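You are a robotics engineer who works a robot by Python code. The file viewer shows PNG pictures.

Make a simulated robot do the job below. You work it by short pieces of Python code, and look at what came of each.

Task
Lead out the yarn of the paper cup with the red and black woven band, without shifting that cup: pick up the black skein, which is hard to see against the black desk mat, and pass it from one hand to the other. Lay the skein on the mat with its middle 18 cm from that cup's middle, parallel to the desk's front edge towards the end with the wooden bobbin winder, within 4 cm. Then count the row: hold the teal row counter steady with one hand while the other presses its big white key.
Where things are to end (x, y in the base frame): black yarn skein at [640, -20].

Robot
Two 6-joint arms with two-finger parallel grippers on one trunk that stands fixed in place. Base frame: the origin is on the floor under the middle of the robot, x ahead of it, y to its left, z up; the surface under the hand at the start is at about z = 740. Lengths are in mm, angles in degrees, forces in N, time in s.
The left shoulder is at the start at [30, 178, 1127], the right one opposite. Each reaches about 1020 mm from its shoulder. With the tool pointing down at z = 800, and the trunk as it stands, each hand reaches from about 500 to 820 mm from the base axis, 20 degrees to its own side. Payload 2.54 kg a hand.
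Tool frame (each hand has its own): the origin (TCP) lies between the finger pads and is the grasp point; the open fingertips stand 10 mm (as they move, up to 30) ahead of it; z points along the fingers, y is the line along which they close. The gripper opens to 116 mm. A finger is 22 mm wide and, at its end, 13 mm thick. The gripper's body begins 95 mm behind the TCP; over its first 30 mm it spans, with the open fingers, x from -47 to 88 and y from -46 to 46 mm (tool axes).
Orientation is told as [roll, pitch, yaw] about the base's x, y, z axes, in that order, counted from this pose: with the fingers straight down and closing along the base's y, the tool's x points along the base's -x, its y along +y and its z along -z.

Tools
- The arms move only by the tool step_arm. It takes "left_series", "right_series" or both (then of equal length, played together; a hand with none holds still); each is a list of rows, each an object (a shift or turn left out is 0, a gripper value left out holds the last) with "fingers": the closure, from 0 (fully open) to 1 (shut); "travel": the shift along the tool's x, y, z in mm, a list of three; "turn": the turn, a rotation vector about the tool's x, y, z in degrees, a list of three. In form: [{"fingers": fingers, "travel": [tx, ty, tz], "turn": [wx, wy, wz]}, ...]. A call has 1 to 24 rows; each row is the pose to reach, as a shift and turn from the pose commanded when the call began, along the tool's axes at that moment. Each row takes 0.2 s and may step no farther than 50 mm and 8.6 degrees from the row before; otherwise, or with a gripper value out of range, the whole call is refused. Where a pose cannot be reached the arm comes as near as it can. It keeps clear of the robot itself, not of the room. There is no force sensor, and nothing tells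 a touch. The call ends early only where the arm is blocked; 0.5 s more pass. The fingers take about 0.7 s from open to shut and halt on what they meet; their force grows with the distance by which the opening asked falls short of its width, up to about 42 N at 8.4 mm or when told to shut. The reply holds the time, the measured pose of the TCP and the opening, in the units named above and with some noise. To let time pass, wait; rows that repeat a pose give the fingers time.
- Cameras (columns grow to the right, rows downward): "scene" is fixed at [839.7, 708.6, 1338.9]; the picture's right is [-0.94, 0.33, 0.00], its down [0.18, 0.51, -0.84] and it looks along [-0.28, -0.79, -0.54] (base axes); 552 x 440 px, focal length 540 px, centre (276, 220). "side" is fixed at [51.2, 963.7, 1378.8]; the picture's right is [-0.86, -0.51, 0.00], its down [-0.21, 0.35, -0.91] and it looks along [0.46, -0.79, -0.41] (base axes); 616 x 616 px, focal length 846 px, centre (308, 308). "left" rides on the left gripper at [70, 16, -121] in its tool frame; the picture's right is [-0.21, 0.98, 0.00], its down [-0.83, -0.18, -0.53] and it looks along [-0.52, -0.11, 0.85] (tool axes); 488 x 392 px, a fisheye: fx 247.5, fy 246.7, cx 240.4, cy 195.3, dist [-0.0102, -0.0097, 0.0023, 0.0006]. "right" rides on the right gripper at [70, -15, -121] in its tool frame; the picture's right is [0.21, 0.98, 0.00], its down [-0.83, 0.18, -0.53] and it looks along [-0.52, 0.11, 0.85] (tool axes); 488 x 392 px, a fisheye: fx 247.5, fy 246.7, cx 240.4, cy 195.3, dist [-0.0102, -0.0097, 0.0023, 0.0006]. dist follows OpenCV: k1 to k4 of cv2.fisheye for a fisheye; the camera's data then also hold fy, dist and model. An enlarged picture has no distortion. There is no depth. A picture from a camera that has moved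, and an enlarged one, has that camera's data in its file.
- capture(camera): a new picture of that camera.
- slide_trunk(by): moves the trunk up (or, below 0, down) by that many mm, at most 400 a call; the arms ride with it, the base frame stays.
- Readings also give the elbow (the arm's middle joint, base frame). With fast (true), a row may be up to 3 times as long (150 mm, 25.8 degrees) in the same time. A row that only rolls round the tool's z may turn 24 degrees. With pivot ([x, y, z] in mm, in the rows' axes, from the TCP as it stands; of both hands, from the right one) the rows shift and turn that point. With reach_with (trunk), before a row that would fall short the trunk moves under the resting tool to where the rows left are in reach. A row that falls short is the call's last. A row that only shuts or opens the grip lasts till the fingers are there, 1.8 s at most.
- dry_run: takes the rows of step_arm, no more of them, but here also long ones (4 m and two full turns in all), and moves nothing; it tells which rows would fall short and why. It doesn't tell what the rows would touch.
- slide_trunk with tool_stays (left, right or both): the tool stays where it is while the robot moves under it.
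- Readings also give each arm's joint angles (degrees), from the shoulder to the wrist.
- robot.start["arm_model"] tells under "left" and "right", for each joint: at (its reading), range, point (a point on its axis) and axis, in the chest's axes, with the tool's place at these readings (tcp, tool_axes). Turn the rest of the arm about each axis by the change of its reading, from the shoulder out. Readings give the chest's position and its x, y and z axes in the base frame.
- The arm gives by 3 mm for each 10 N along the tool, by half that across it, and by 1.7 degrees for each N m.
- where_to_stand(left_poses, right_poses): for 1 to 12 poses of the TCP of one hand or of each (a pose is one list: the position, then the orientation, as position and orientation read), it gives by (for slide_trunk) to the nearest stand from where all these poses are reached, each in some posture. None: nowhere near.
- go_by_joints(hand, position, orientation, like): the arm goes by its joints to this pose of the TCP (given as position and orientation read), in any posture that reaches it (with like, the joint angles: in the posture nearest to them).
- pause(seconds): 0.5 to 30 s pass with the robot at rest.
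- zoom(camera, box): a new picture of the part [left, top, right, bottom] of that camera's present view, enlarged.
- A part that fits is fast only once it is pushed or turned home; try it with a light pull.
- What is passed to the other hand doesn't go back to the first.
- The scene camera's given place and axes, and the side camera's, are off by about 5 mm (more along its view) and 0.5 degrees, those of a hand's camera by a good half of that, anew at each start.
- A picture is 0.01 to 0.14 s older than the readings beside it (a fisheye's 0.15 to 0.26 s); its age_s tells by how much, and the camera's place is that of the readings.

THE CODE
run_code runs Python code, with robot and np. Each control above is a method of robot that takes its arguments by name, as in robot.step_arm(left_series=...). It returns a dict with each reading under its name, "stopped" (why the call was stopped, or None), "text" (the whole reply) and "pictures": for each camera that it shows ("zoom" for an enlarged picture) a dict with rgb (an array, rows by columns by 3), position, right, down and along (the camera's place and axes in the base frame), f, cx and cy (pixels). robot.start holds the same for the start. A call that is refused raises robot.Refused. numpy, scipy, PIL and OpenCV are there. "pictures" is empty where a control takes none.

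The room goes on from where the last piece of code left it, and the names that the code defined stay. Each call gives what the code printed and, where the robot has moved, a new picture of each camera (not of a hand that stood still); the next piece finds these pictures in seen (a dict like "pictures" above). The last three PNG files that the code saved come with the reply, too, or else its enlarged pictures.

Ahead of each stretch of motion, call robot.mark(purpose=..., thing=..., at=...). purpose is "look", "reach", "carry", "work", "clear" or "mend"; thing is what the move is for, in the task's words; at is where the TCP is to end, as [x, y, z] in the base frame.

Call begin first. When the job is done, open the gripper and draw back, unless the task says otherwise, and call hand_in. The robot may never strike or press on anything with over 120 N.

Request:
begin()

```text
The code runs in /workdir/runs/start0.
t: 0.0
left_position: [524.2, 321.7, 1019.1]
left_orientation: [0.0, 0.0, 0.0]
left_gripper_width: 116.3
left_joint angles: [16.2, 23.6, 0.0, 124.4, 0.0, 89.9, -16.3]
left_elbow: [166.0, 219.3, 1449.2]
right_position: [552.4, -236.5, 1061.6]
right_orientation: [0.0, 0.1, 0.1]
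right_gripper_width: 116.0
right_joint angles: [6.4, 21.7, 0.0, 116.7, 0.0, 89.9, -6.4]
right_elbow: [160.2, -191.9, 1454.2]
trunk travel left (down, up): [-175.0, 365.0]
chest position: [2.5, 0.7, 1127.1]
chest axes: [[1.0, -0.0002, -0.0029], [0.0002, 1.0, -0.0003], [0.0029, 0.0002, 1.0]]
at 0 s; pictures: scene, right, left, side
```

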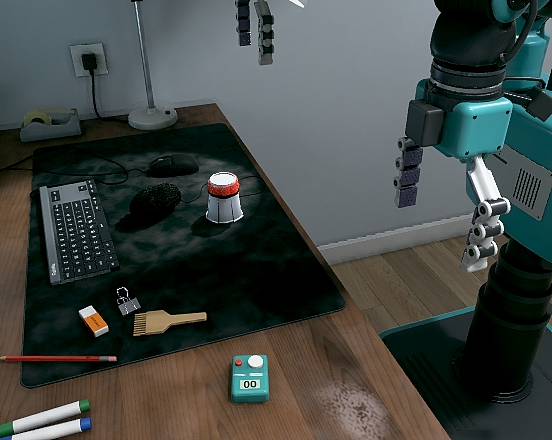

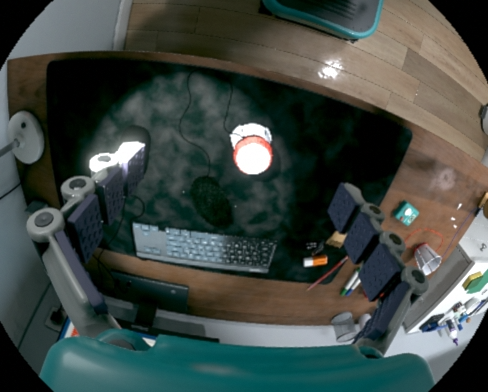

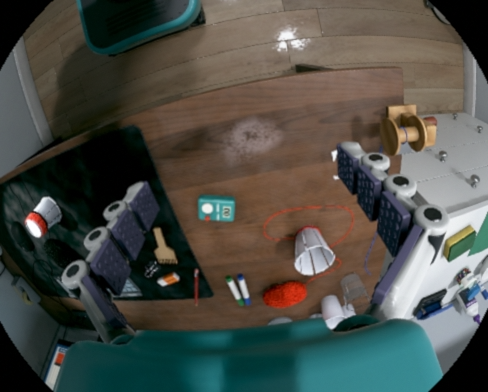

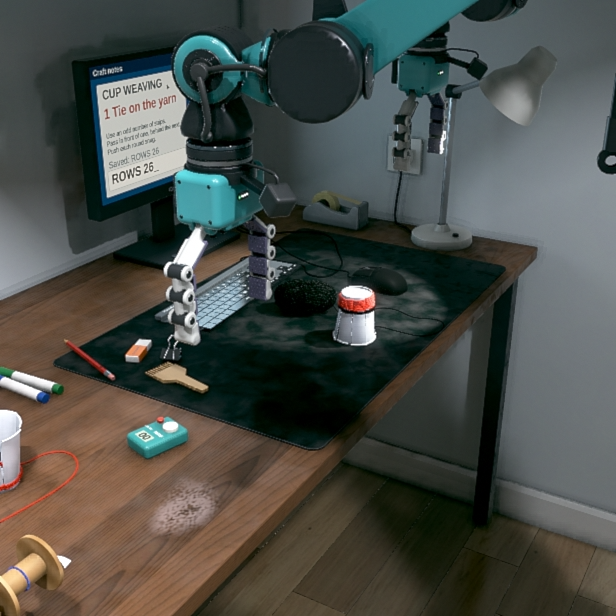

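```python
import numpy as np, cv2
from PIL import Image
print({k:v for k,v in robot.start.items() if k not in ('pictures','text')})
for c,p in robot.start['pictures'].items():
    print(c,{k:v for k,v in p.items() if k!='rgb'})
def sv(p,name,gain=1.0,gamma=1.0):
    a=p['rgb'].astype(float)/255
    a=np.clip(a*gain,0,1)**gamma
    Image.fromarray((a*255).astype(np.uint8)).save(name)
z1=robot.zoom(camera='scene',box=[110,130,290,260])['pictures']['zoom']; sv(z1,'z1.png',1.2,0.6)
z2=robot.zoom(camera='side',box=[250,230,470,380])['pictures']['zoom']; sv(z2,'z2.png',1.2,0.6)
z3=robot.zoom(camera='right',box=[150,50,310,250])['pictures']['zoom']; sv(z3,'z3.png',1.2,0.6)
for z in (z1,z2,z3): print({k:v for k,v in z.items() if k!='rgb'}, z['rgb'].shape)
```

```text
{'stopped': None, 't': 0.0, 'left_position': [524.2, 321.7, 1019.1], 'left_orientation': [0.0, 0.0, 0.0], 'left_gripper_width': 116.3, 'left_joint angles': [16.2, 23.6, 0.0, 124.4, 0.0, 89.9, -16.3], 'left_elbow': [166.0, 219.3, 1449.2], 'right_position': [552.4, -236.5, 1061.6], 'right_orientation': [0.0, 0.1, 0.1], 'right_gripper_width': 116.0, 'right_joint angles': [6.4, 21.7, 0.0, 116.7, 0.0, 89.9, -6.4], 'right_elbow': [160.2, -191.9, 1454.2], 'trunk travel left (down, up)': [-175.0, 365.0], 'chest position': [2.5, 0.7, 1127.1], 'chest axes': [[1.0, -0.0002, -0.0029], [0.0002, 1.0, -0.0003], [0.0029, 0.0002, 1.0]], 'arm_model': {'left': {'at': [16.24, 23.61, 0.0, 124.39, 0.03, 89.86, -16.25], 'range': [[-129.0, 129.0], [-52.0, 84.0], [0.0, 0.0], [28.0, 167.0], [-164.0, 164.0], [-115.0, 115.0], [-172.0, 172.0]], 'point': [[27.2, 177.9, -162.3], [26.7, 177.8, 1.4], [67.2, 189.7, 98.8], [161.8, 217.4, 325.8], [420.9, 292.8, 142.3], [516.9, 320.8, 142.5], [517.3, 320.8, 77.5]], 'axis': [[-0.0029, -0.0003, 1.0], [0.0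, 0.0, 0.0], [0.0, 0.0, 0.0], [0.0, 0.0, 0.0], [-0.9601, -0.2797, -0.0029], [-0.2797, 0.9601, -0.001], [-0.0054, -0.0005, 1.0]], 'slides': [False, False, False, False, False, False, False], 'tcp': [518.2, 320.9, -102.5], 'tool_axes': [[-1.0, 0.0002, -0.0054], [0.0002, 1.0, 0.0005], [0.0054, 0.0005, -1.0]]}, 'right': {'at': [6.44, 21.69, 0.0, 116.67, 0.0, 89.88, -6.43], 'range': [[-129.0, 129.0], [-52.0, 84.0], [0.0, 0.0], [28.0, 167.0], [-164.0, 164.0], [-115.0, 115.0], [-172.0, 172.0]], 'point': [[27.2, -178.4, -162.4], [26.7, -178.4, 1.4], [65.4, -182.8, 100.0], [155.6, -193.2, 330.3], [445.9, -225.8, 184.6], [545.3, -237.1, 184.9], [545.6, -237.1, 119.9]], 'axis': [[0.0029, 0.0003, -1.0], [0.0, 0.0, 0.0], [0.0, 0.0, 0.0], [0.0, 0.0, 0.0], [0.9937, -0.1122, 0.0029], [0.1122, 0.9937, 0.0005], [0.0049, 0.0, -1.0]], 'slides': [False, False, False, False, False, False, False], 'tcp': [546.5, -237.1, -60.1], 'tool_axes': [[-1.0, 0.0003, -0.0049], [0.0003, 1.0, 0.0], [0.0049, 0.0, -1.0]]}}}
scene {'position': array([ 839.7,  708.6, 1338.9]), 'right': array([-0.9441,  0.3297,  0.    ]), 'down': array([ 0.1791,  0.5128, -0.8396]), 'along': array([-0.2768, -0.7927, -0.5432]), 'f': 539.9, 'cx': 276.0, 'cy': 220.0, 'age_s': 0.077}
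right {'position': array([ 483.1, -252.8, 1182.3]), 'right': array([-2.132e-01,  9.770e-01,  3.000e-04]), 'down': array([0.8264, 0.1802, 0.5335]), 'along': array([ 0.5212,  0.1139, -0.8459]), 'f': 247.5, 'cx': 240.4, 'cy': 195.3, 'fy': 246.7, 'dist': array([-0.0102, -0.0097,  0.0023,  0.0006]), 'model': 'fisheye', 'age_s': 0.239}
left {'position': array([ 454.8,  336.2, 1139.6]), 'right': array([ 2.158e-01,  9.764e-01, -9.000e-04]), 'down': array([ 0.8258, -0.182 ,  0.5337]), 'along': array([ 0.521 , -0.1159, -0.8457]), 'f': 247.5, 'cx': 240.4, 'cy': 195.3, 'fy': 246.7, 'dist': array([-0.0102, -0.0097,  0.0023,  0.0006]), 'model': 'fisheye', 'age_s': 0.192}
side {'position': array([  51.2,  963.7, 1378.8]), 'right': array([-0.8617, -0.5075,  0.    ]), 'down': array([-0.2055,  0.349 , -0.9143]), 'along': array([ 0.464 , -0.7878, -0.405 ]), 'f': 846.2, 'cx': 308.0, 'cy': 308.0, 'age_s': 0.096}
{'position': array([ 839.7,  708.6, 1338.9]), 'right': array([-0.9441,  0.3297,  0.    ]), 'down': array([ 0.1791,  0.5128, -0.8396]), 'along': array([-0.2768, -0.7927, -0.5432]), 'f': 1655.7, 'cx': 509.1, 'cy': 296.7, 'age_s': 0.077} (440, 552, 3)
{'position': array([  51.2,  963.7, 1378.8]), 'right': array([-0.8617, -0.5075,  0.    ]), 'down': array([-0.2055,  0.349 , -0.9143]), 'along': array([ 0.464 , -0.7878, -0.405 ]), 'f': 2369.4, 'cx': 162.4, 'cy': 316.4, 'age_s': 0.096} (616, 616, 3)
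{'position': array([ 483.1, -252.8, 1182.3]), 'right': array([-2.132e-01,  9.770e-01,  3.000e-04]), 'down': array([0.8264, 0.1802, 0.5335]), 'along': array([ 0.5212,  0.1139, -0.8459]), 'f': 514.0, 'cx': 272.0, 'cy': 366.0, 'age_s': 0.239} (488, 488, 3)
at 0 s; pictures: z1.png, z2.png, z3.png
```

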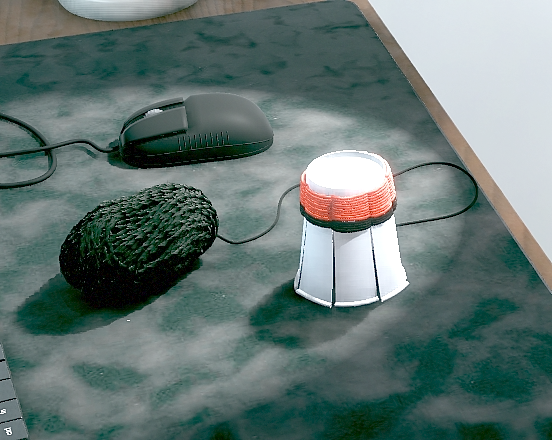

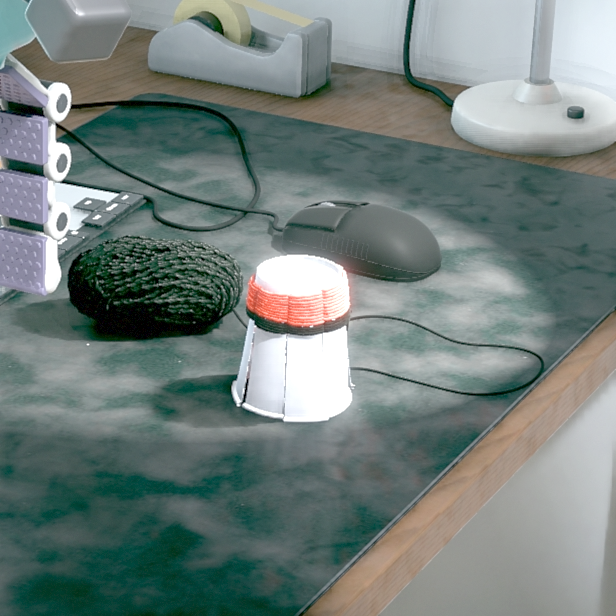

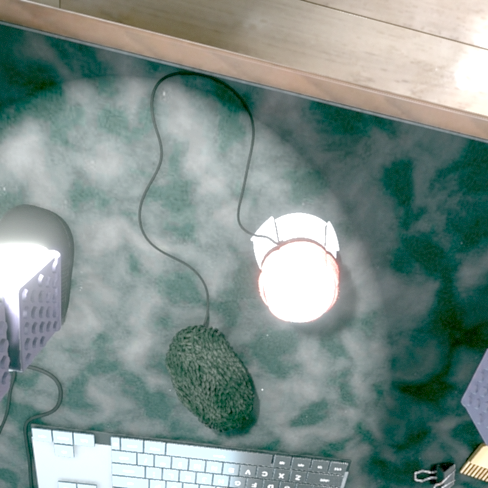

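```python
def ray(p,u,v):
    if p.get('model')=='fisheye':
        K=np.array([[p['f'],0,p['cx']],[0,p['fy'],p['cy']],[0,0,1]])
        xy=cv2.fisheye.undistortPoints(np.array([[[u,v]]],float),K,np.array(p['dist'],float))[0,0]
    else:
        xy=np.array([(u-p['cx'])/p['f'],(v-p['cy'])/p['f']])
    d=xy[0]*np.array(p['right'])+xy[1]*np.array(p['down'])+np.array(p['along'])
    return np.array(p['position'],float),d/np.linalg.norm(d)
def onz(p,u,v,z):
    o,d=ray(p,u,v); return o+d*(z-o[2])/d[2]
def tri(*obs):
    A=np.zeros((3,3));b=np.zeros(3);rs=[]
    for p,u,v in obs:
        o,d=ray(p,u,v);M=np.eye(3)-np.outer(d,d);A+=M;b+=M@o;rs.append((o,M))
    X=np.linalg.solve(A,b)
    return X.round(1),[round(float(np.linalg.norm(M@(X-o))),1) for o,M in rs]
def proj(p,X):
    d=np.array(X,float)-np.array(p['position'])
    c=np.array([d@np.array(p['right']),d@np.array(p['down']),d@np.array(p['along'])])
    if p.get('model')=='fisheye':
        r=np.hypot(c[0],c[1]);th=np.arctan2(r,c[2]);k=p['dist']
        td=th*(1+k[0]*th**2+k[1]*th**4+k[2]*th**6+k[3]*th**8)
        return np.array([p['cx']+p['f']*td*c[0]/r,p['cy']+p['fy']*td*c[1]/r])
    return np.array([p['cx']+p['f']*c[0]/c[2],p['cy']+p['f']*c[1]/c[2]])
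np.set_printoptions(suppress=True,precision=2,linewidth=160)
print('cup top',tri((z1,347,171),(z2,299,270),(z3,299,283)))
print('skein mid',tri((z1,139,243),(z2,155,285),(z3,212,378)))
print('yarn loop tip',tri((z1,477,190),(z2,543,363),(z3,186,72)))
yarn=[(207,326),(208,295),(195,270),(160,250),(142,225),(142,200),(160,165),(160,140),(153,105),(160,80),(186,72),(220,80),(245,105),(253,135),(246,175),(239,210),(245,230),(262,238)]
Y=np.array([onz(z3,u,v,744) for u,v in yarn]);print(Y, np.linalg.norm(np.diff(Y,axis=0),axis=1).sum())
for u,v in [(185,328),(240,432),(175,390),(250,372),(212,378)]:
    print('skein',u,v,onz(z3,u,v,768))
z4=robot.zoom(camera='scene',box=[210,335,295,420])['pictures']['zoom']; sv(z4,'z1.png')
z5=robot.zoom(camera='side',box=[110,390,210,490])['pictures']['zoom']; sv(z5,'z2.png')
z6=robot.zoom(camera='left',box=[180,175,255,245])['pictures']['zoom']; sv(z6,'z3.png')
```

```text
cup top (array([ 632.3, -198.9,  832.9]), [2.2, 8.3, 7.8])
skein mid (array([ 763.7, -248.9,  777. ]), [2.7, 6.3, 5.1])
yarn loop tip (array([ 517. , -304.9,  751.6]), [8.7, 8.7, 5.5])
[[ 722.07 -264.49  744.  ]
 [ 689.75 -268.36  744.  ]
 [ 667.95 -283.45  744.  ]
 [ 655.97 -316.14  744.  ]
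 [ 637.   -333.47  744.  ]
 [ 615.77 -335.18  744.  ]
 [ 584.71 -323.23  744.  ]
 [ 565.97 -325.09  744.  ]
 [ 542.33 -332.78  744.  ]
 [ 524.46 -329.22  744.  ]
 [ 515.15 -310.92  744.  ]
 [ 514.91 -285.48  744.  ]
 [ 527.36 -264.15  744.  ]
 [ 546.76 -254.09  744.  ]
 [ 577.5  -253.84  744.  ]
 [ 606.64 -254.33  744.  ]
 [ 622.41 -246.18  744.  ]
 [ 626.2  -230.4   744.  ]] 422.4544820759418
skein 185 328 [ 715.28 -283.12  768.  ]
skein 240 432 [ 824.48 -212.18  768.  ]
skein 175 390 [ 785.87 -284.12  768.  ]
skein 250 372 [ 749.52 -216.2   768.  ]
skein 212 378 [ 764.14 -250.78  768.  ]
at 0 s; pictures: z1.png, z2.png, z3.png
```

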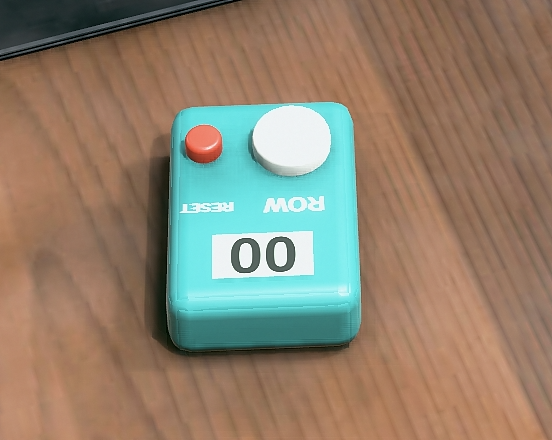

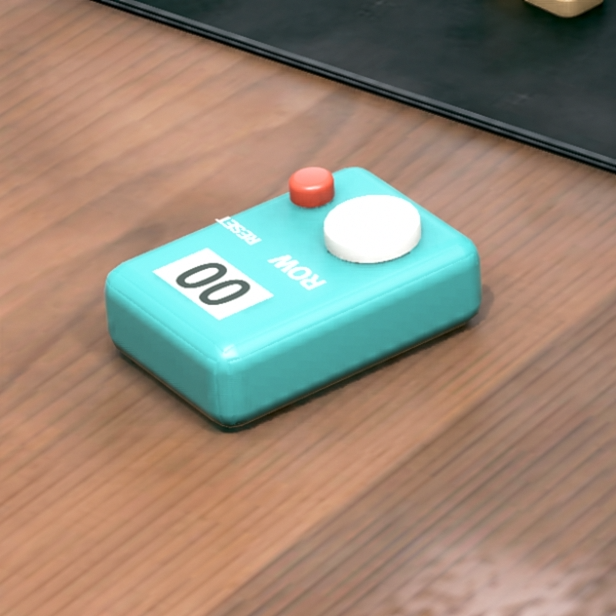

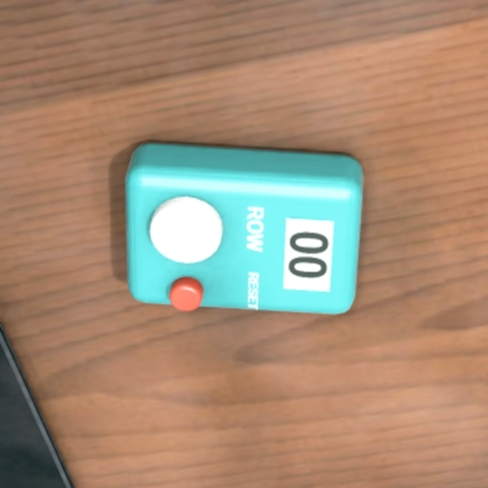

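```python
F={'white':((z4,291.5,136),(z5,372,222),(z6,186,230)),
'red':((z4,203,138),(z5,311,179),(z6,186,296)),
'd1':((z4,212.5,234),(z5,207,248),(z6,283,289)),
'd2':((z4,312.5,231),(z5,272,298),(z6,286,218)),
'd3':((z4,314,275),(z5,219,321),(z6,334,221)),
'd4':((z4,212,278),(z5,153,272),(z6,330,292))}
for k,o in F.items(): print(k,tri(*o), tri(o[0],o[2]),tri(o[1],o[2]),tri(o[0],o[1]))
z7=robot.zoom(camera='scene',box=[60,270,220,380])['pictures']['zoom']; sv(z7,'z1.png',1,0.7)
z8=robot.zoom(camera='side',box=[50,290,230,430])['pictures']['zoom']; sv(z8,'z2.png',1,0.7)
z9=robot.zoom(camera='left',box=[125,215,225,315])['pictures']['zoom']; sv(z9,'z3.png',1,0.7)
```

```text
white (array([697. , 221.4, 778.7]), [4.3, 3.6, 4.6]) (array([695.6, 219.2, 777.3]), [3.9, 3.9]) (array([695.6, 223.9, 778.4]), [3.4, 3.4]) (array([698.9, 221.9, 781. ]), [3.1, 3.1])
red (array([719.3, 214.8, 779.1]), [4.2, 3.6, 4.4]) (array([718. , 212.7, 777.9]), [3.8, 3.8]) (array([718.4, 217. , 778.3]), [3.4, 3.4]) (array([721. , 215.5, 781.6]), [3.1, 3.1])
d1 (array([725.2, 242.7, 775.1]), [4.1, 3.8, 3.9]) (array([723.7, 240.7, 774.5]), [3.4, 3.4]) (array([725.8, 243.8, 772.8]), [3.2, 3.2]) (array([726.6, 243.5, 777.5]), [3.3, 3.3])
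d2 (array([700.9, 250. , 774.7]), [4.3, 4.0, 3.8]) (array([699.3, 247.9, 774.3]), [3.4, 3.4]) (array([701.5, 251.1, 772.2]), [3.2, 3.2]) (array([702.4, 250.8, 776.9]), [3.6, 3.6])
d3 (array([704.7, 263.1, 774.8]), [4.1, 3.7, 3.7]) (array([703.2, 261.2, 774.3]), [3.3, 3.3]) (array([705. , 264.4, 772.8]), [3.0, 3.0]) (array([706.2, 263.7, 776.8]), [3.3, 3.3])
d4 (array([729.1, 255.9, 775. ]), [4.1, 3.6, 3.7]) (array([727.7, 254. , 774.6]), [3.4, 3.4]) (array([729.7, 257.1, 772.8]), [3.0, 3.0]) (array([730.5, 256.5, 777.2]), [3.3, 3.3])
at 0 s; pictures: z1.png, z2.png, z3.png
```

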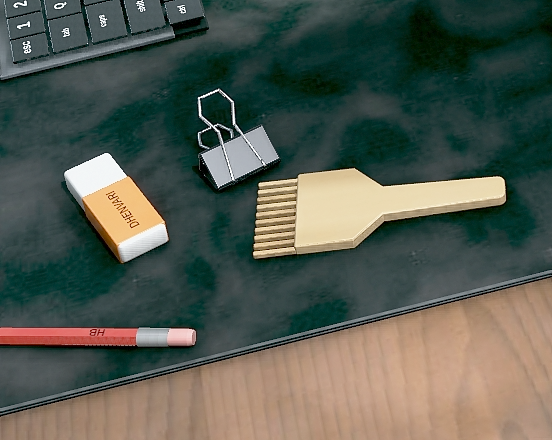

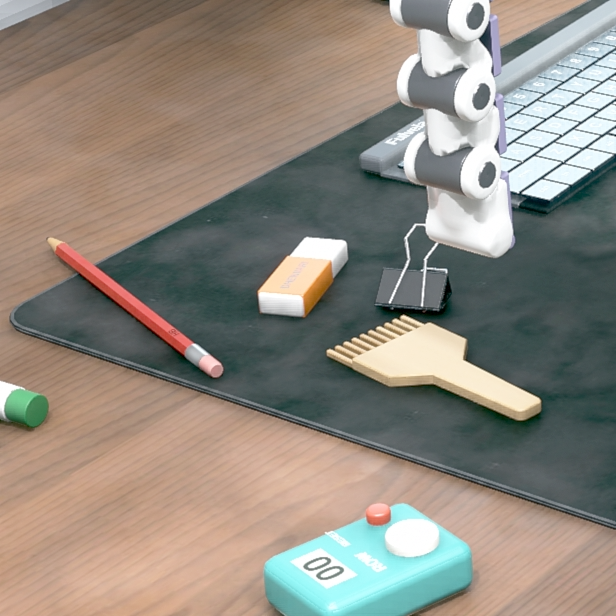

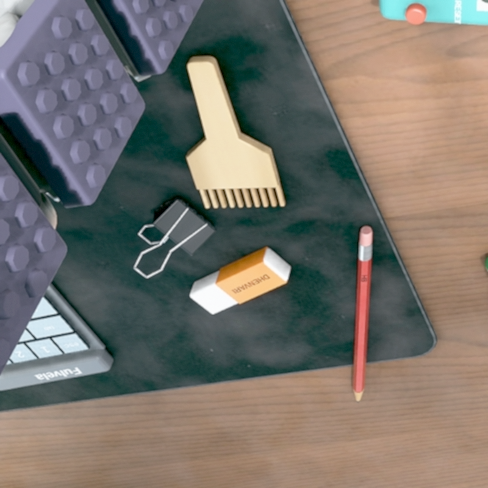

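```python
F.update({'comb_t1':((z7,259,186),(z8,403,319),(z9,207.5,207)),
'comb_t2':((z7,254,256),(z8,329,354),(z9,283,205)),
'pencil_tip':((z8,48,239),(z9,358,401)),
'pencil_end':((z7,195,337),(z8,216,370),(z9,366,228)),
'clip_a':((z7,263,125),(z9,178,200)),
'eraser_c':((z7,107,153),(z8,347,240),(z9,190,296))})
for k in ['comb_t1','comb_t2','pencil_tip','pencil_end','eraser_c']: print(k,tri(*F[k]))
z10=robot.zoom(camera='right',box=[270,200,380,310])['pictures']['zoom']; sv(z10,'z1.png',1,0.7)
z11=robot.zoom(camera='right',box=[380,185,435,240])['pictures']['zoom']; sv(z11,'z2.png',1,0.7)
z12=robot.zoom(camera='left',box=[5,170,105,270])['pictures']['zoom']; sv(z12,'z3.png',1,0.7)
```

```text
comb_t1 (array([840.5,  52.9, 758.6]), [4.1, 3.4, 4.3])
comb_t2 (array([848. ,  95.7, 758.4]), [3.9, 3.5, 3.9])
pencil_tip (array([1045.9,   74.6,  754.1]), [3.8, 3.8])
pencil_end (array([876.2, 136.7, 760.6]), [4.0, 4.6, 5.3])
eraser_c (array([902.5,  17.9, 767.7]), [3.6, 3.3, 4.9])
at 0 s; pictures: z1.png, z2.png, z3.png
```

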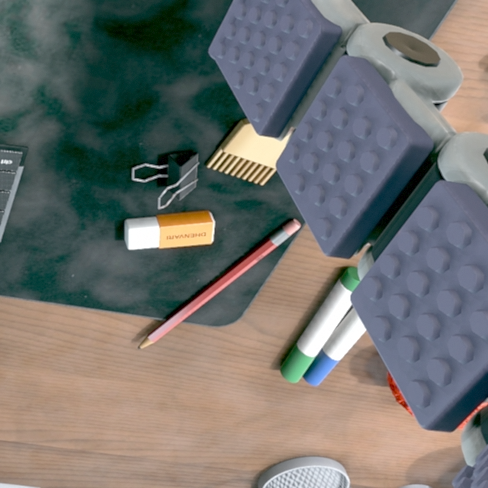

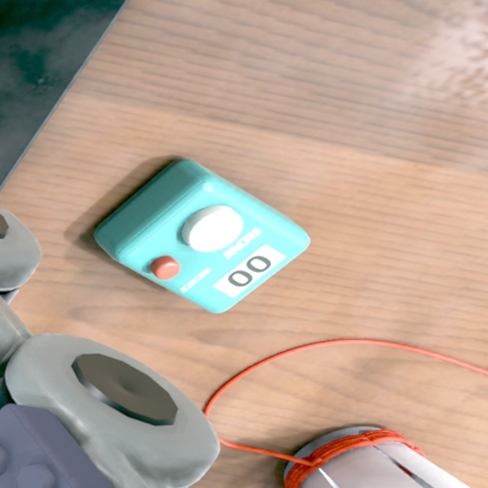

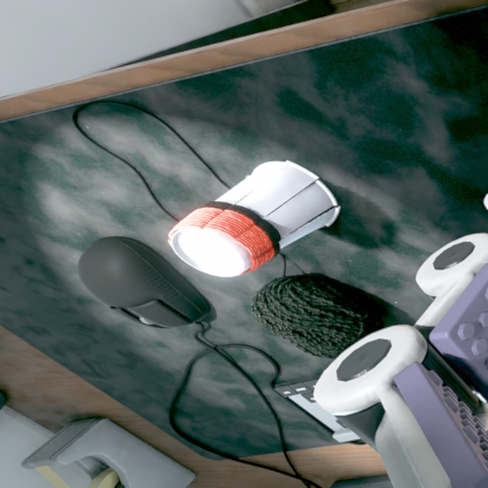

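```python
from scipy.optimize import least_squares
from scipy.spatial.transform import Rotation as Rot
for z,c in [(z1,'scene'),(z2,'side'),(z3,'right'),(z4,'scene'),(z5,'side'),(z6,'left'),(z7,'scene'),(z8,'side'),(z9,'left'),(z10,'right'),(z11,'right'),(z12,'left')]:
    z['cam']=c
G={k:list(v) for k,v in F.items() if k!='clip_a'}
G['white'].append((z11,214,229));G['red'].append((z11,167,268))
G['d1'].append((z11,212,286));G['d2'].append((z11,265,245));G['d3'].append((z11,286,256));G['d4'].append((z11,233,298))
G['comb_t1'].append((z10,208,166));G['comb_t2'].append((z10,261,184));G['pencil_tip'].append((z10,140,348));G['pencil_end'].append((z10,298,223))
G['cuptop']=[(z1,347,171),(z2,299,270),(z3,299,283),(z12,209,251)]
cams=['scene','side','left','right']
def corr(p,x):
    q=dict(p);R=Rot.from_rotvec(np.radians(x[3:6])).as_matrix()
    q['position']=np.array(p['position'])+x[:3]
    for k in('right','down','along'): q[k]=R@np.array(p[k])
    return q
def solve(G):
    keys=list(G)
    X0=np.array([tri(*G[k])[0] for k in keys])
    def res(x):
        C=x[:24].reshape(4,6);X=x[24:].reshape(-1,3);r=[]
        for k,P in zip(keys,X):
            for p,u,v in G[k]:
                q=corr(p,C[cams.index(p['cam'])]);o,d=ray(q,u,v)
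                r+=list(np.cross(d,P-o)/0.6)
        for i,c in enumerate(cams):
            s=1 if i<2 else 0.55
            r+=list(C[i,:3]/(4*s))+list(C[i,3:]/(0.35*s))
        return np.array(r)
    s=least_squares(res,np.r_[np.zeros(24),X0.ravel()])
    C=s.x[:24].reshape(4,6)
    return dict(zip(cams,C)),dict(zip(keys,s.x[24:].reshape(-1,3)))
CC,XX=solve(G)
print(CC)
def cz(p,c=None): return corr(p,CC[c or p['cam']])
for k in G: print(k,tri(*[(cz(p),u,v) for p,u,v in G[k]]))
print('skein',tri((cz(z1),139,243),(cz(z2),155,285),(cz(z3),212,378)))
print('yarn loop tip',tri((cz(z1),477,190),(cz(z2),543,363),(cz(z3),186,72)))
```

```text
{'scene': array([-0.84,  2.27,  0.6 ,  0.17, -0.39, -0.27]), 'side': array([-4.64, -0.26, -0.19,  0.28, -0.13, -0.43]), 'left': array([-1.68, -2.05,  2.39, -0.18,  0.09, -0.25]), 'right': array([ 3.33,  1.44, -2.51, -0.13,  0.1 ,  0.03])}
white (array([696.1, 215.3, 770.8]), [0.2, 0.5, 0.5, 0.2])
red (array([718.5, 208.5, 771.3]), [0.2, 0.4, 0.3, 0.5])
d1 (array([724.7, 237. , 767.8]), [0.0, 0.1, 0.1, 0.1])
d2 (array([700.1, 244.7, 767.5]), [0.1, 0.4, 0.4, 0.3])
d3 (array([703.9, 257.9, 767.4]), [0.1, 0.0, 0.2, 0.2])
d4 (array([728.7, 250.4, 767.7]), [0.0, 0.1, 0.3, 0.1])
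comb_t1 (array([840.7,  43.6, 751. ]), [0.0, 1.0, 0.4, 0.6])
comb_t2 (array([848.6,  86.9, 750.8]), [0.4, 0.9, 0.5, 0.8])
pencil_tip (array([1038.8,   69.2,  754.1]), [0.4, 0.2, 0.5])
pencil_end (array([877.3, 128.4, 753.1]), [0.2, 0.7, 1.0, 0.4])
eraser_c (array([903.4,   7.4, 760. ]), [0.3, 0.8, 0.5])
cuptop (array([ 628.6, -200.5,  827.9]), [0.2, 0.7, 0.7, 0.3])
skein (array([ 759.7, -250.7,  773. ]), [0.3, 1.7, 1.5])
yarn loop tip (array([ 513. , -307.6,  743.2]), [9.6, 6.4, 5.3])
at 0 s; pictures: none, as the robot has not moved
```

```python
def Z(cam,box,name=None,gain=1,gamma=0.7):
    p=robot.zoom(camera=cam,box=box)['pictures']['zoom'];p['cam']=cam
    if name: sv(p,name,gain,gamma)
    return p
s1=Z('scene',[112,165,202,237],'z1.png',1.5,0.55)
s2=Z('side',[255,250,355,350],'z2.png',1.5,0.55)
s3=Z('right',[172,162,252,242],'z3.png',1.5,0.55)
S=robot.start['pictures']
for c in S: S[c]['cam']=c
for u,v in [(537,250),(440,360),(360,435),(200,580)]: print('edge side',onz(cz(S['side']),u,v,745))
for u,v in [(217,104),(300,235),(380,345),(445,430)]: print('edge scene',onz(cz(S['scene']),u,v,745))
for u,v in [(0,27),(240,79),(487,141)]: print('mat edge',onz(cz(z3),u,v,747))
```

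```text
edge side [ 482.83 -772.63  745.  ]
edge side [ 471.56 -189.78  745.  ]
edge side [483.22  72.16 745.  ]
edge side [503.11 410.76 745.  ]
edge scene [ 492.08 -806.45  745.  ]
edge scene [512.34 -81.15 745.  ]
edge scene [506.38 225.25 745.  ]
edge scene [499.61 381.17 745.  ]
mat edge [ 517.94 -441.1   747.  ]
mat edge [ 513.33 -270.35  747.  ]
mat edge [513.75 -74.63 747.  ]
at 0 s; pictures: z1.png, z2.png, z3.png
```

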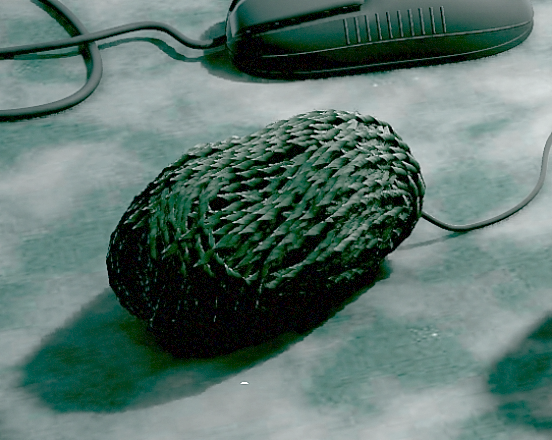

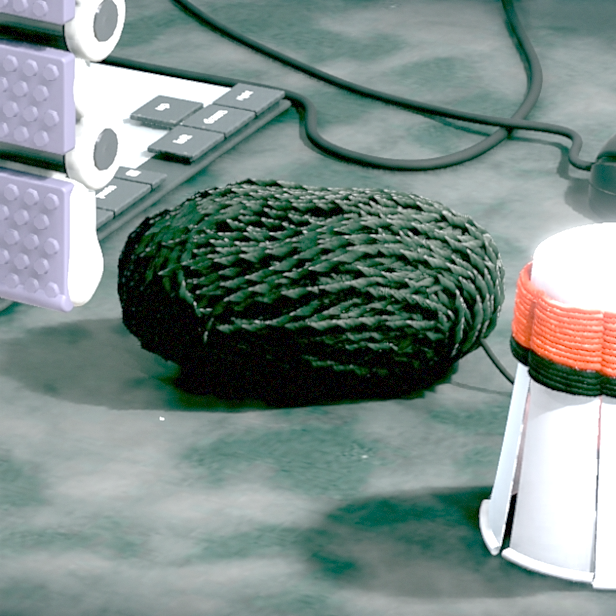

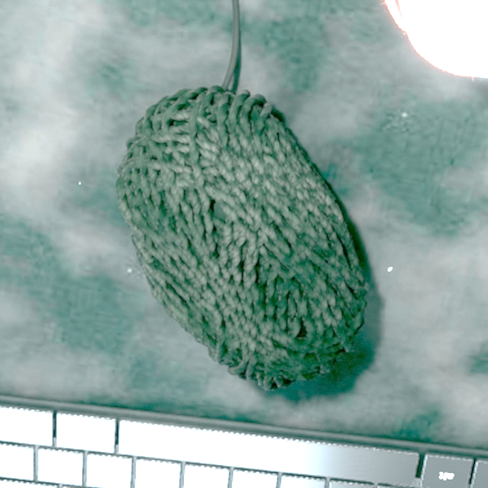

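```python
G['speck1']=[(s1,244,383),(s2,162,418.5),(s3,390,269)]
G['speck2']=[(s1,434,335),(s2,364,456.5),(s3,404,115)]
for k in('speck1','speck2'): print(tri(*[(cz(p),u,v) for p,u,v in G[k]]))
CC,XX=solve(G); print(CC); print({k:v.round(1) for k,v in XX.items()})
sil={0:(s1,[(106,262),(118,222),(150,183),(195,147),(255,130),(320,111),(365,114),(400,138),(423,180),(422,215),(395,255),(130,313)]),
1:(s2,[(119,270),(135,228),(190,197),(255,180),(340,184),(420,196),(480,228),(504,280),(490,333),(450,368),(135,338)]),
2:(s3,[(215,86),(165,97),(133,130),(118,180),(130,240),(160,303),(210,355),(270,388),(320,375),(355,340),(367,290),(348,225),(312,160),(268,100)])}
def skpts(x,n=60):
    c=x[:3];yaw=np.radians(x[3]);a,b,h,e=x[4:8]
    t=np.linspace(-np.pi/2,np.pi/2,n);ph=np.linspace(0,2*np.pi,n)
    T,P=np.meshgrid(t,ph)
    f=lambda s,e:np.sign(s)*np.abs(s)**e
    L=np.stack([a*f(np.sin(T),e),b*f(np.cos(T),e)*np.cos(P),h*f(np.cos(T),e)*np.sin(P)],-1).reshape(-1,3)
    return L@Rot.from_euler('z',yaw).as_matrix().T+c
def projs(p,X):
    d=X-p['position'];zc=d@p['along']
    return np.stack([p['cx']+p['f']*(d@p['right'])/zc,p['cy']+p['f']*(d@p['down'])/zc],-1),zc.mean()
def rs(x):
    r=[];X=skpts(x)
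    for p,pts in sil.values():
        q=cz(p);U,zc=projs(q,X);H=cv2.convexHull(U.astype(np.float32))
        r+=[cv2.pointPolygonTest(H,(float(u),float(v)),True)*zc/q['f'] for u,v in pts]
    return np.array(r)
s=least_squares(rs,[760,-250,773,30,52,32,27,0.8],diff_step=1e-3);print(s.x,np.std(s.fun))
SK=s.x
f1=Z('side',[130,170,320,360],'z1.png',1,0.8)
f2=Z('scene',[370,80,552,290],'z2.png',1,0.8)
f3=Z('side',[365,40,495,180],'z3.png',1,0.8)
```

```text
(array([ 778.6, -198.3,  748.5]), [0.7, 2.1, 2.1])
(array([ 715.8, -206.4,  747.6]), [1.0, 2.2, 2.4])
{'scene': array([-1.59,  2.39,  1.96,  0.23, -0.4 , -0.17]), 'side': array([-4.21, -0.46, -2.31,  0.09, -0.07, -0.32]), 'left': array([-1.26, -1.82,  2.66, -0.21,  0.11, -0.21]), 'right': array([ 3.02,  1.23, -2.55, -0.03,  0.13, -0.06])}
{'white': array([696.3, 215.6, 771.4]), 'red': array([718.8, 208.8, 771.8]), 'd1': array([724.9, 237.3, 768.3]), 'd2': array([700.3, 245. , 768. ]), 'd3': array([704.1, 258.1, 767.9]), 'd4': array([728.9, 250.6, 768.2]), 'comb_t1': array([841.2,  43.8, 751.3]), 'comb_t2': array([849.1,  87.2, 751.1]), 'pencil_tip': array([1039.7,   69.4,  754. ]), 'pencil_end': array([877.8, 128.6, 753.3]), 'eraser_c': array([904.1,   7.8, 760.4]), 'cuptop': array([ 629.2, -200.2,  828.6]), 'speck1': array([ 779.3, -198.1,  748.9]), 'speck2': array([ 716.5, -206.1,  748.2])}
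[ 760.34 -250.84  775.02   30.52   56.2    34.4    29.36    0.8 ] 0.9984743125463298
at 0 s; pictures: z1.png, z2.png, z3.png
```

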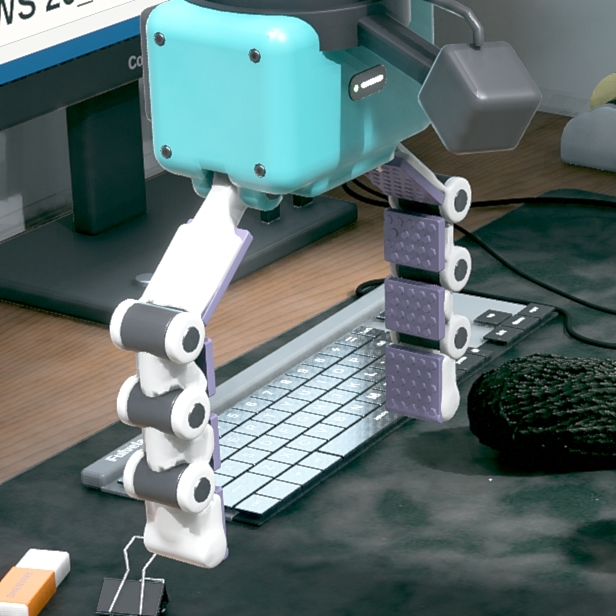

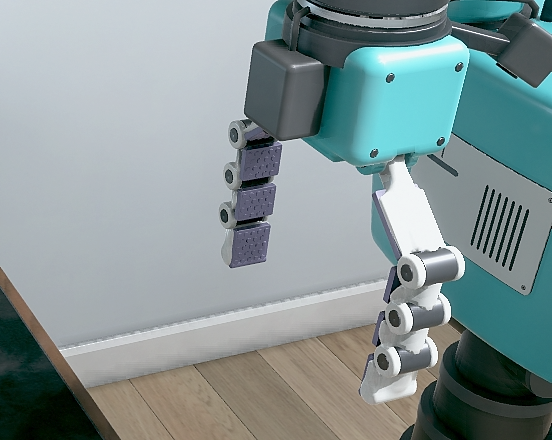

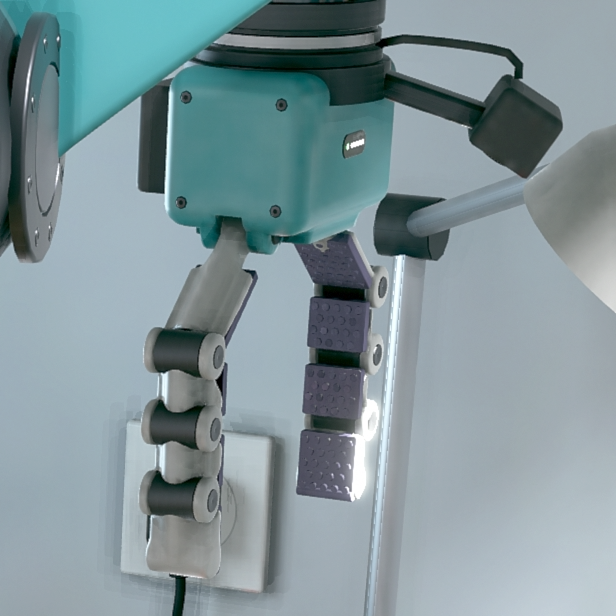

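```python
print(tri((cz(f1),387,411),(cz(f2),229,268)),tri((cz(f1),440,421),(cz(f2),265,262)))
for p,X in [(f1,[535.2,263.6,1009.1]),(f1,[513.2,263.6,1009.1]),(f2,[535.2,263.6,1009.1]),(f2,[513.2,263.6,1009.1]),(f3,[563.4,-294.5,1051.6]),(f3,[541.4,-294.5,1051.6])]:
    print(proj(cz(p),X),proj(p,X))
# joints of near finger
print('j1',tri((cz(f1),191,338),(cz(f2),462,264)))
print('far joints', tri((cz(f1),459,199),(cz(f2),234,134)))
R0=np.diag([-1.,1,-1])
def Rm(o): return Rot.from_euler('xyz',o,degrees=True).as_matrix()@R0
def ori(R): return Rot.from_matrix(R@R0.T).as_euler('xyz',degrees=True)
def RT(yaw,tilt):
    # tilt: body leans towards the tool's +x (camera) side
    return Rot.from_euler('z',yaw,degrees=True).as_matrix()@Rot.from_euler('y',-tilt,degrees=True).as_matrix()@R0
print(RT(90,30),ori(RT(90,30)))
def pose(p,R): return [float(x) for x in list(p)+list(ori(R))]
r=robot.where_to_stand(left_poses=[pose([560,-50,900],RT(-90,30)),pose([640,0,780],RT(-90,30)),pose([716,255,775],RT(-107,35))],
 right_poses=[pose([745,-260,780],RT(30.5,25)),pose([560,-90,900],RT(90,25)),pose([696,215,800],RT(70,20))])
print(r['text'])
```

```text
(array([ 531.8,  259.1, 1011.1]), [0.5, 0.5]) (array([ 510. ,  260.3, 1011.9]), [1.2, 1.2])
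[370.71 420.47] [394.08 430.27]
[425.38 433.52] [448.85 443.63]
[227.24 275.41] [232.11 282.59]
[262.36 268.15] [267.34 275.54]
[280.6  496.41] [310.47 508.55]
[336.77 503.56] [366.79 515.94]
j1 (array([ 507. ,  392.7, 1087.5]), [1.6, 1.6])
far joints (array([ 520.7,  229.5, 1078.3]), [1.8, 1.8])
[[-0.   -1.    0.  ]
 [-0.87  0.    0.5 ]
 [-0.5   0.   -0.87]] [  0. -30.  90.]
by: None
at 0 s; pictures: scene, side
```

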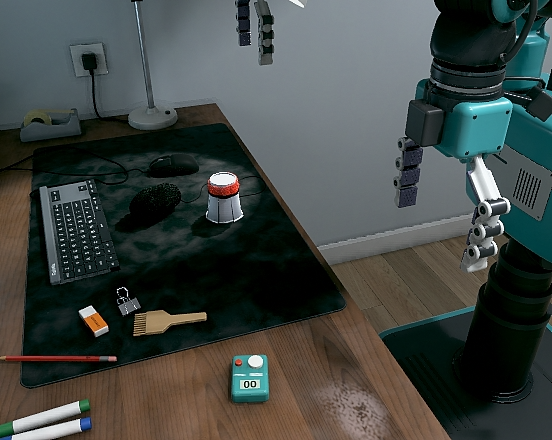

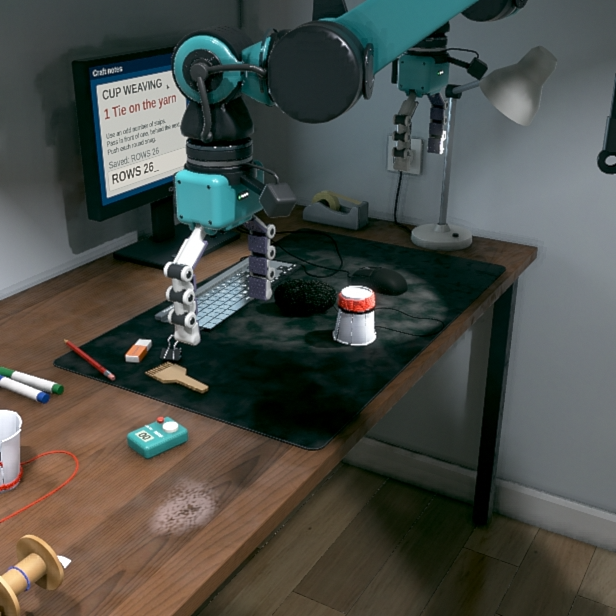

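```python
for h,p,R in [('left',[560,-50,900],RT(-90,30)),('left',[640,0,780],RT(-90,30)),('left',[716,255,775],RT(-107,35)),('right',[745,-260,780],RT(30.5,25)),('right',[560,-90,900],RT(90,25)),('right',[696,215,800],RT(70,20))]:
    r=robot.where_to_stand(**{h+'_poses':[pose(p,R)]});print(h,p,r['text'].replace('\n',' | '))
KN=[([535.2,263.6,1009.1],[(f1,387,411),(f2,229,268)]),([513.2,263.6,1009.1],[(f1,440,421),(f2,265,262)]),([563.4,-294.5,1051.6],[(f3,297,494)]),([541.4,-294.5,1051.6],[(f3,351,501)])]
def solve(G,KN=[],sk=1.2):
    keys=list(G)
    X0=np.array([tri(*G[k])[0] for k in keys])
    def res(x):
        C=x[:24].reshape(4,6);X=x[24:].reshape(-1,3);r=[]
        for k,P in zip(keys,X):
            for p,u,v in G[k]:
                q=corr(p,C[cams.index(p['cam'])]);o,d=ray(q,u,v)
                r+=list(np.cross(d,P-o)/0.6)
        for P,ob in KN:
            for p,u,v in ob:
                q=corr(p,C[cams.index(p['cam'])]);o,d=ray(q,u,v)
                r+=list(np.cross(d,np.array(P)-o)/sk)
        for i,c in enumerate(cams):
            s=1 if i<2 else 0.55
            r+=list(C[i,:3]/(4*s))+list(C[i,3:]/(0.35*s))
        return np.array(r)
    s=least_squares(res,np.r_[np.zeros(24),X0.ravel()])
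    C=s.x[:24].reshape(4,6);print('cost',s.cost)
    return dict(zip(cams,C)),dict(zip(keys,s.x[24:].reshape(-1,3)))
CC,XX=solve(G,KN); print(CC); print({k:v.round(1) for k,v in XX.items()})
s=least_squares(rs,[760,-250,773,30,52,32,27,0.8],diff_step=1e-3);print(s.x,np.std(s.fun));SK=s.x
print(tri((cz(f1),387,411),(cz(f2),229,268)),tri((cz(f1),440,421),(cz(f2),265,262)))
```

```text
left [560, -50, 900] by: 0.0
left [640, 0, 780] by: 0.0
left [716, 255, 775] by: None
right [745, -260, 780] by: -100.0
right [560, -90, 900] by: 0.0
right [696, 215, 800] by: -100.0
cost 40.531635608925576
{'scene': array([ 0.35,  6.9 ,  1.01,  0.22, -0.5 , -0.05]), 'side': array([-2.37,  3.4 , -5.54,  0.  , -0.07, -0.24]), 'left': array([ 0.81,  0.35,  1.77, -0.14,  0.08, -0.08]), 'right': array([ 6.23,  2.7 , -3.35, -0.1 ,  0.09,  0.01])}
{'white': array([699.9, 218.4, 768.8]), 'red': array([722.5, 211.6, 769.3]), 'd1': array([728.5, 240.2, 765.7]), 'd2': array([703.9, 247.9, 765.4]), 'd3': array([707.7, 261.1, 765.3]), 'd4': array([732.5, 253.6, 765.6]), 'comb_t1': array([845.6,  46.3, 748.7]), 'comb_t2': array([853.4,  89.8, 748.5]), 'pencil_tip': array([1044.6,   72.3,  751.5]), 'pencil_end': array([882.1, 131.4, 750.8]), 'eraser_c': array([908.7,  10.3, 757.8]), 'cuptop': array([ 633.4, -198.7,  826.2]), 'speck1': array([ 784.1, -196.5,  746.3]), 'speck2': array([ 721.1, -204.6,  745.7])}
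[ 765.18 -249.43  772.53   30.65   56.37   34.57   29.43    0.8 ] 0.9725279203337955
(array([ 534.9,  262.4, 1009.1]), [0.3, 0.3]) (array([ 513.1,  263.6, 1009.9]), [0.9, 0.9])
at 0 s; pictures: scene, side
```

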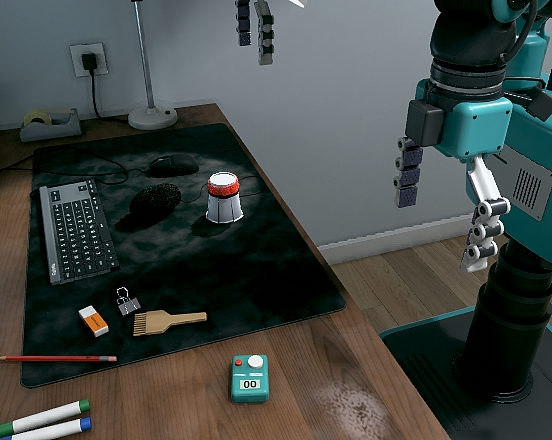

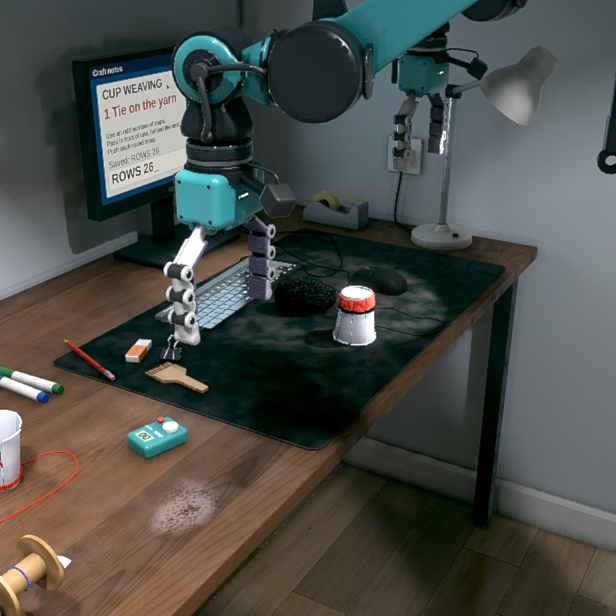

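```python
l1=Z('side',[420,20,600,200],'z1.png',1,0.8)
l2=Z('scene',[200,0,340,110],'z2.png',1,0.8)
print('mouse',tri((cz(z1),196,130),(cz(z2),360,240)))
print('keyboard edge',onz(cz(z3),30,425,755),onz(cz(z3),350,461,755))
for u,v in [(0,0),(240,0)]: pass
print('cup base', [onz(cz(z1),u,v,746) for u,v in [(294,287),(409,281),(352,306)]],[onz(cz(z2),u,v,746) for u,v in [(232,397),(353,397),(292,420)]])
```

```text
mouse (array([ 698.5, -417.8,  758.4]), [1.1, 1.1])
keyboard edge [ 875.42 -426.43  755.  ] [851.86 -83.49 755.  ]
cup base [array([ 674.68, -199.41,  746.  ]), array([ 601.11, -180.54,  746.  ]), array([ 644.41, -164.32,  746.  ])] [array([ 666.57, -174.43,  746.  ]), array([ 602.97, -211.33,  746.  ]), array([ 620.54, -164.77,  746.  ])]
at 0 s; pictures: z1.png, z2.png
```

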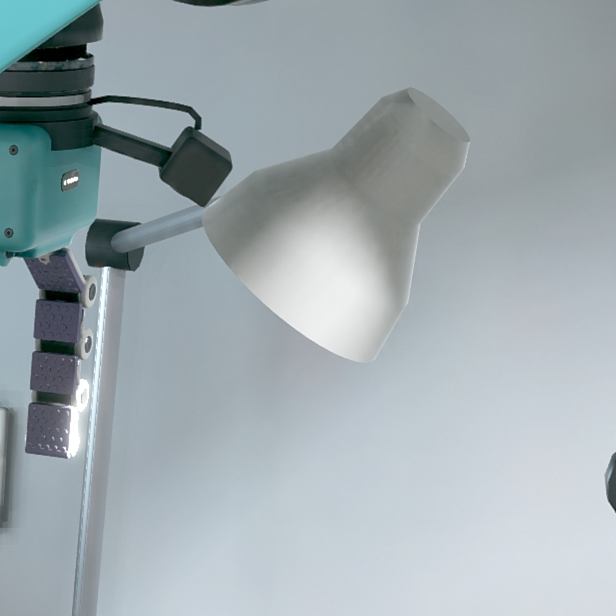

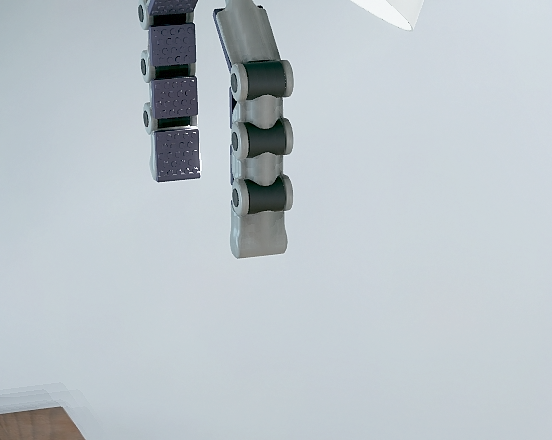

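```python
lp,e=tri((cz(l1),370,361),(cz(l2),411,30));print('lamp rim low',lp,e)
o,d=ray(cz(l1),203,215);print([ (o+d*t).round() for t in (1400,1450,1500,1550)])
o,d=ray(cz(l1),370,361);print(np.linalg.norm(lp-o))
cmd={'left':np.array([524.2,321.7,1019.1,0,0.]),'right':np.array([552.4,-236.5,1061.6,0,0.])}
def rows_from(base,states,fing=None):
    R=RT(base[3],base[4]);out=[]
    for i,s in enumerate(states):
        row={'travel':[float(x) for x in R.T@(np.array(s[:3])-base[:3])],
             'turn':[float(x) for x in Rot.from_matrix(R.T@RT(s[3],s[4])).as_rotvec(degrees=True)]}
        if fing is not None and fing[i] is not None: row['fingers']=float(fing[i])
        out.append(row)
    return out
def zt(yaw,tilt): return RT(yaw,tilt)[:,2]
def ik(h,s,tz):
    R=RT(s[3],s[4]);W=np.array(s[:3])-245*R[:,2];sh=np.array([29.3,178.5 if h=='left' else -177.7,tz+1.4])
    d=W-sh;r=np.hypot(d[0],d[1])-100;D=np.hypot(r,d[2]);a0=90-np.degrees(np.arctan2(d[2],r))
    j1=a0-np.degrees(np.arccos((353.6**2+D*D-326.4**2)/(2*353.6*D)));j3=a0+np.degrees(np.arccos((326.4**2+D*D-353.6**2)/(2*326.4*D)))
    j0=np.degrees(np.arctan2(d[1],d[0]));u=np.array([np.cos(np.radians(j0)),np.sin(np.radians(j0)),0])
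    el=sh+353.6*(np.sin(np.radians(j1))*u+np.cos(np.radians(j1))*np.array([0,0,1]))
    return np.array([j0,j1,j3,np.degrees(np.arccos(u@R[:,2]))]).round(1),W.round(),el.round()
for h,s in [('right',[742,-263,783,30.6,20]),('right',[640,-290,890,50,20]),('right',[550,-200,890,70,20]),('right',[600,-70,885,90,20]),('left',[600,-10,885,-90,30]),('left',[637,10,783,-90,30]),('left',[722,270,778,-106.6,20]),('right',[690,205,800,55,30])]:
    print(h,s,ik(h,s,1027))
```

```text
lamp rim low [ 414.8 -333.8 1102.8] [0.4, 0.4]
[array([ 501., -341., 1159.]), array([ 517., -387., 1151.]), array([ 533., -434., 1144.]), array([ 549., -481., 1136.])]
1378.193522618022
right [742, -263, 783, 30.6, 20] (array([-11.3,  57.7, 128.8,  75.3]), array([ 670., -306., 1013.]), array([ 322., -236., 1218.]))
right [640, -290, 890, 50, 20] (array([-17.6,  37.8, 125. ,  82.5]), array([ 586., -354., 1120.]), array([ 236., -243., 1308.]))
right [550, -200, 890, 70, 20] (array([-11.6,  27.4, 132.8,  87.1]), array([ 521., -279., 1120.]), array([ 189., -210., 1342.]))
right [600, -70, 885, 90, 20] (array([  2.4,  36.6, 127.1,  89.2]), array([ 600., -154., 1115.]), array([ 240., -169., 1312.]))
left [600, -10, 885, -90, 30] (array([ -6.6,  38.9, 129.3,  86.7]), array([ 600.,  112., 1097.]), array([ 250.,  153., 1304.]))
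left [637, 10, 783, -90, 30] (array([ -4.3,  54.4, 137.1,  87.8]), array([637., 132., 995.]), array([ 316.,  157., 1234.]))
left [722, 270, 778, -106.6, 20] (array([ 13.5,  72.2, 113.1,  99.9]), array([ 746.,  350., 1008.]), array([ 357.,  257., 1136.]))
right [690, 205, 800, 55, 30] (array([ 25.6,  57.9, 128.7,  64.2]), array([ 620.,  105., 1012.]), array([ 300.,  -48., 1216.]))
at 0 s; pictures: none, as the robot has not moved
```

```python
a1=Z('side',[150,0,560,200],'z1.png',1.2,0.7)
a2=Z('scene',[255,0,345,50],'z2.png',1,1.0)
a3=Z('side',[465,35,570,140],'z3.png',1,0.8)
P=np.array([423.8,293.5,1268.2]);ax=np.array([-0.28,0.96,0])
for t in (-60,0,30,40,50,60,70): print(t,proj(cz(a1),P+t*ax))
P=np.array([520,321.5,1268.])
for t in (-60,0,30,40,50,60,70): print('w',t,proj(cz(a1),P+t*ax))
print(proj(cz(a1),[449,-225,1310]),proj(cz(a1),[548,-236,1310]))
```

```text
-60 [285.26  82.94]
0 [263.98  95.96]
30 [252.16 103.2 ]
40 [248.03 105.73]
50 [243.79 108.32]
60 [239.44 110.98]
70 [234.98 113.71]
w -60 [133.78  78.52]
w 0 [102.65  90.86]
w 30 [85.41 97.69]
w 40 [ 79.38 100.08]
w 50 [ 73.21 102.52]
w 60 [ 66.88 105.03]
w 70 [ 60.4 107.6]
[519.01 -23.4 ] [422.   -26.72]
at 0 s; pictures: z1.png, z2.png, z3.png
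```

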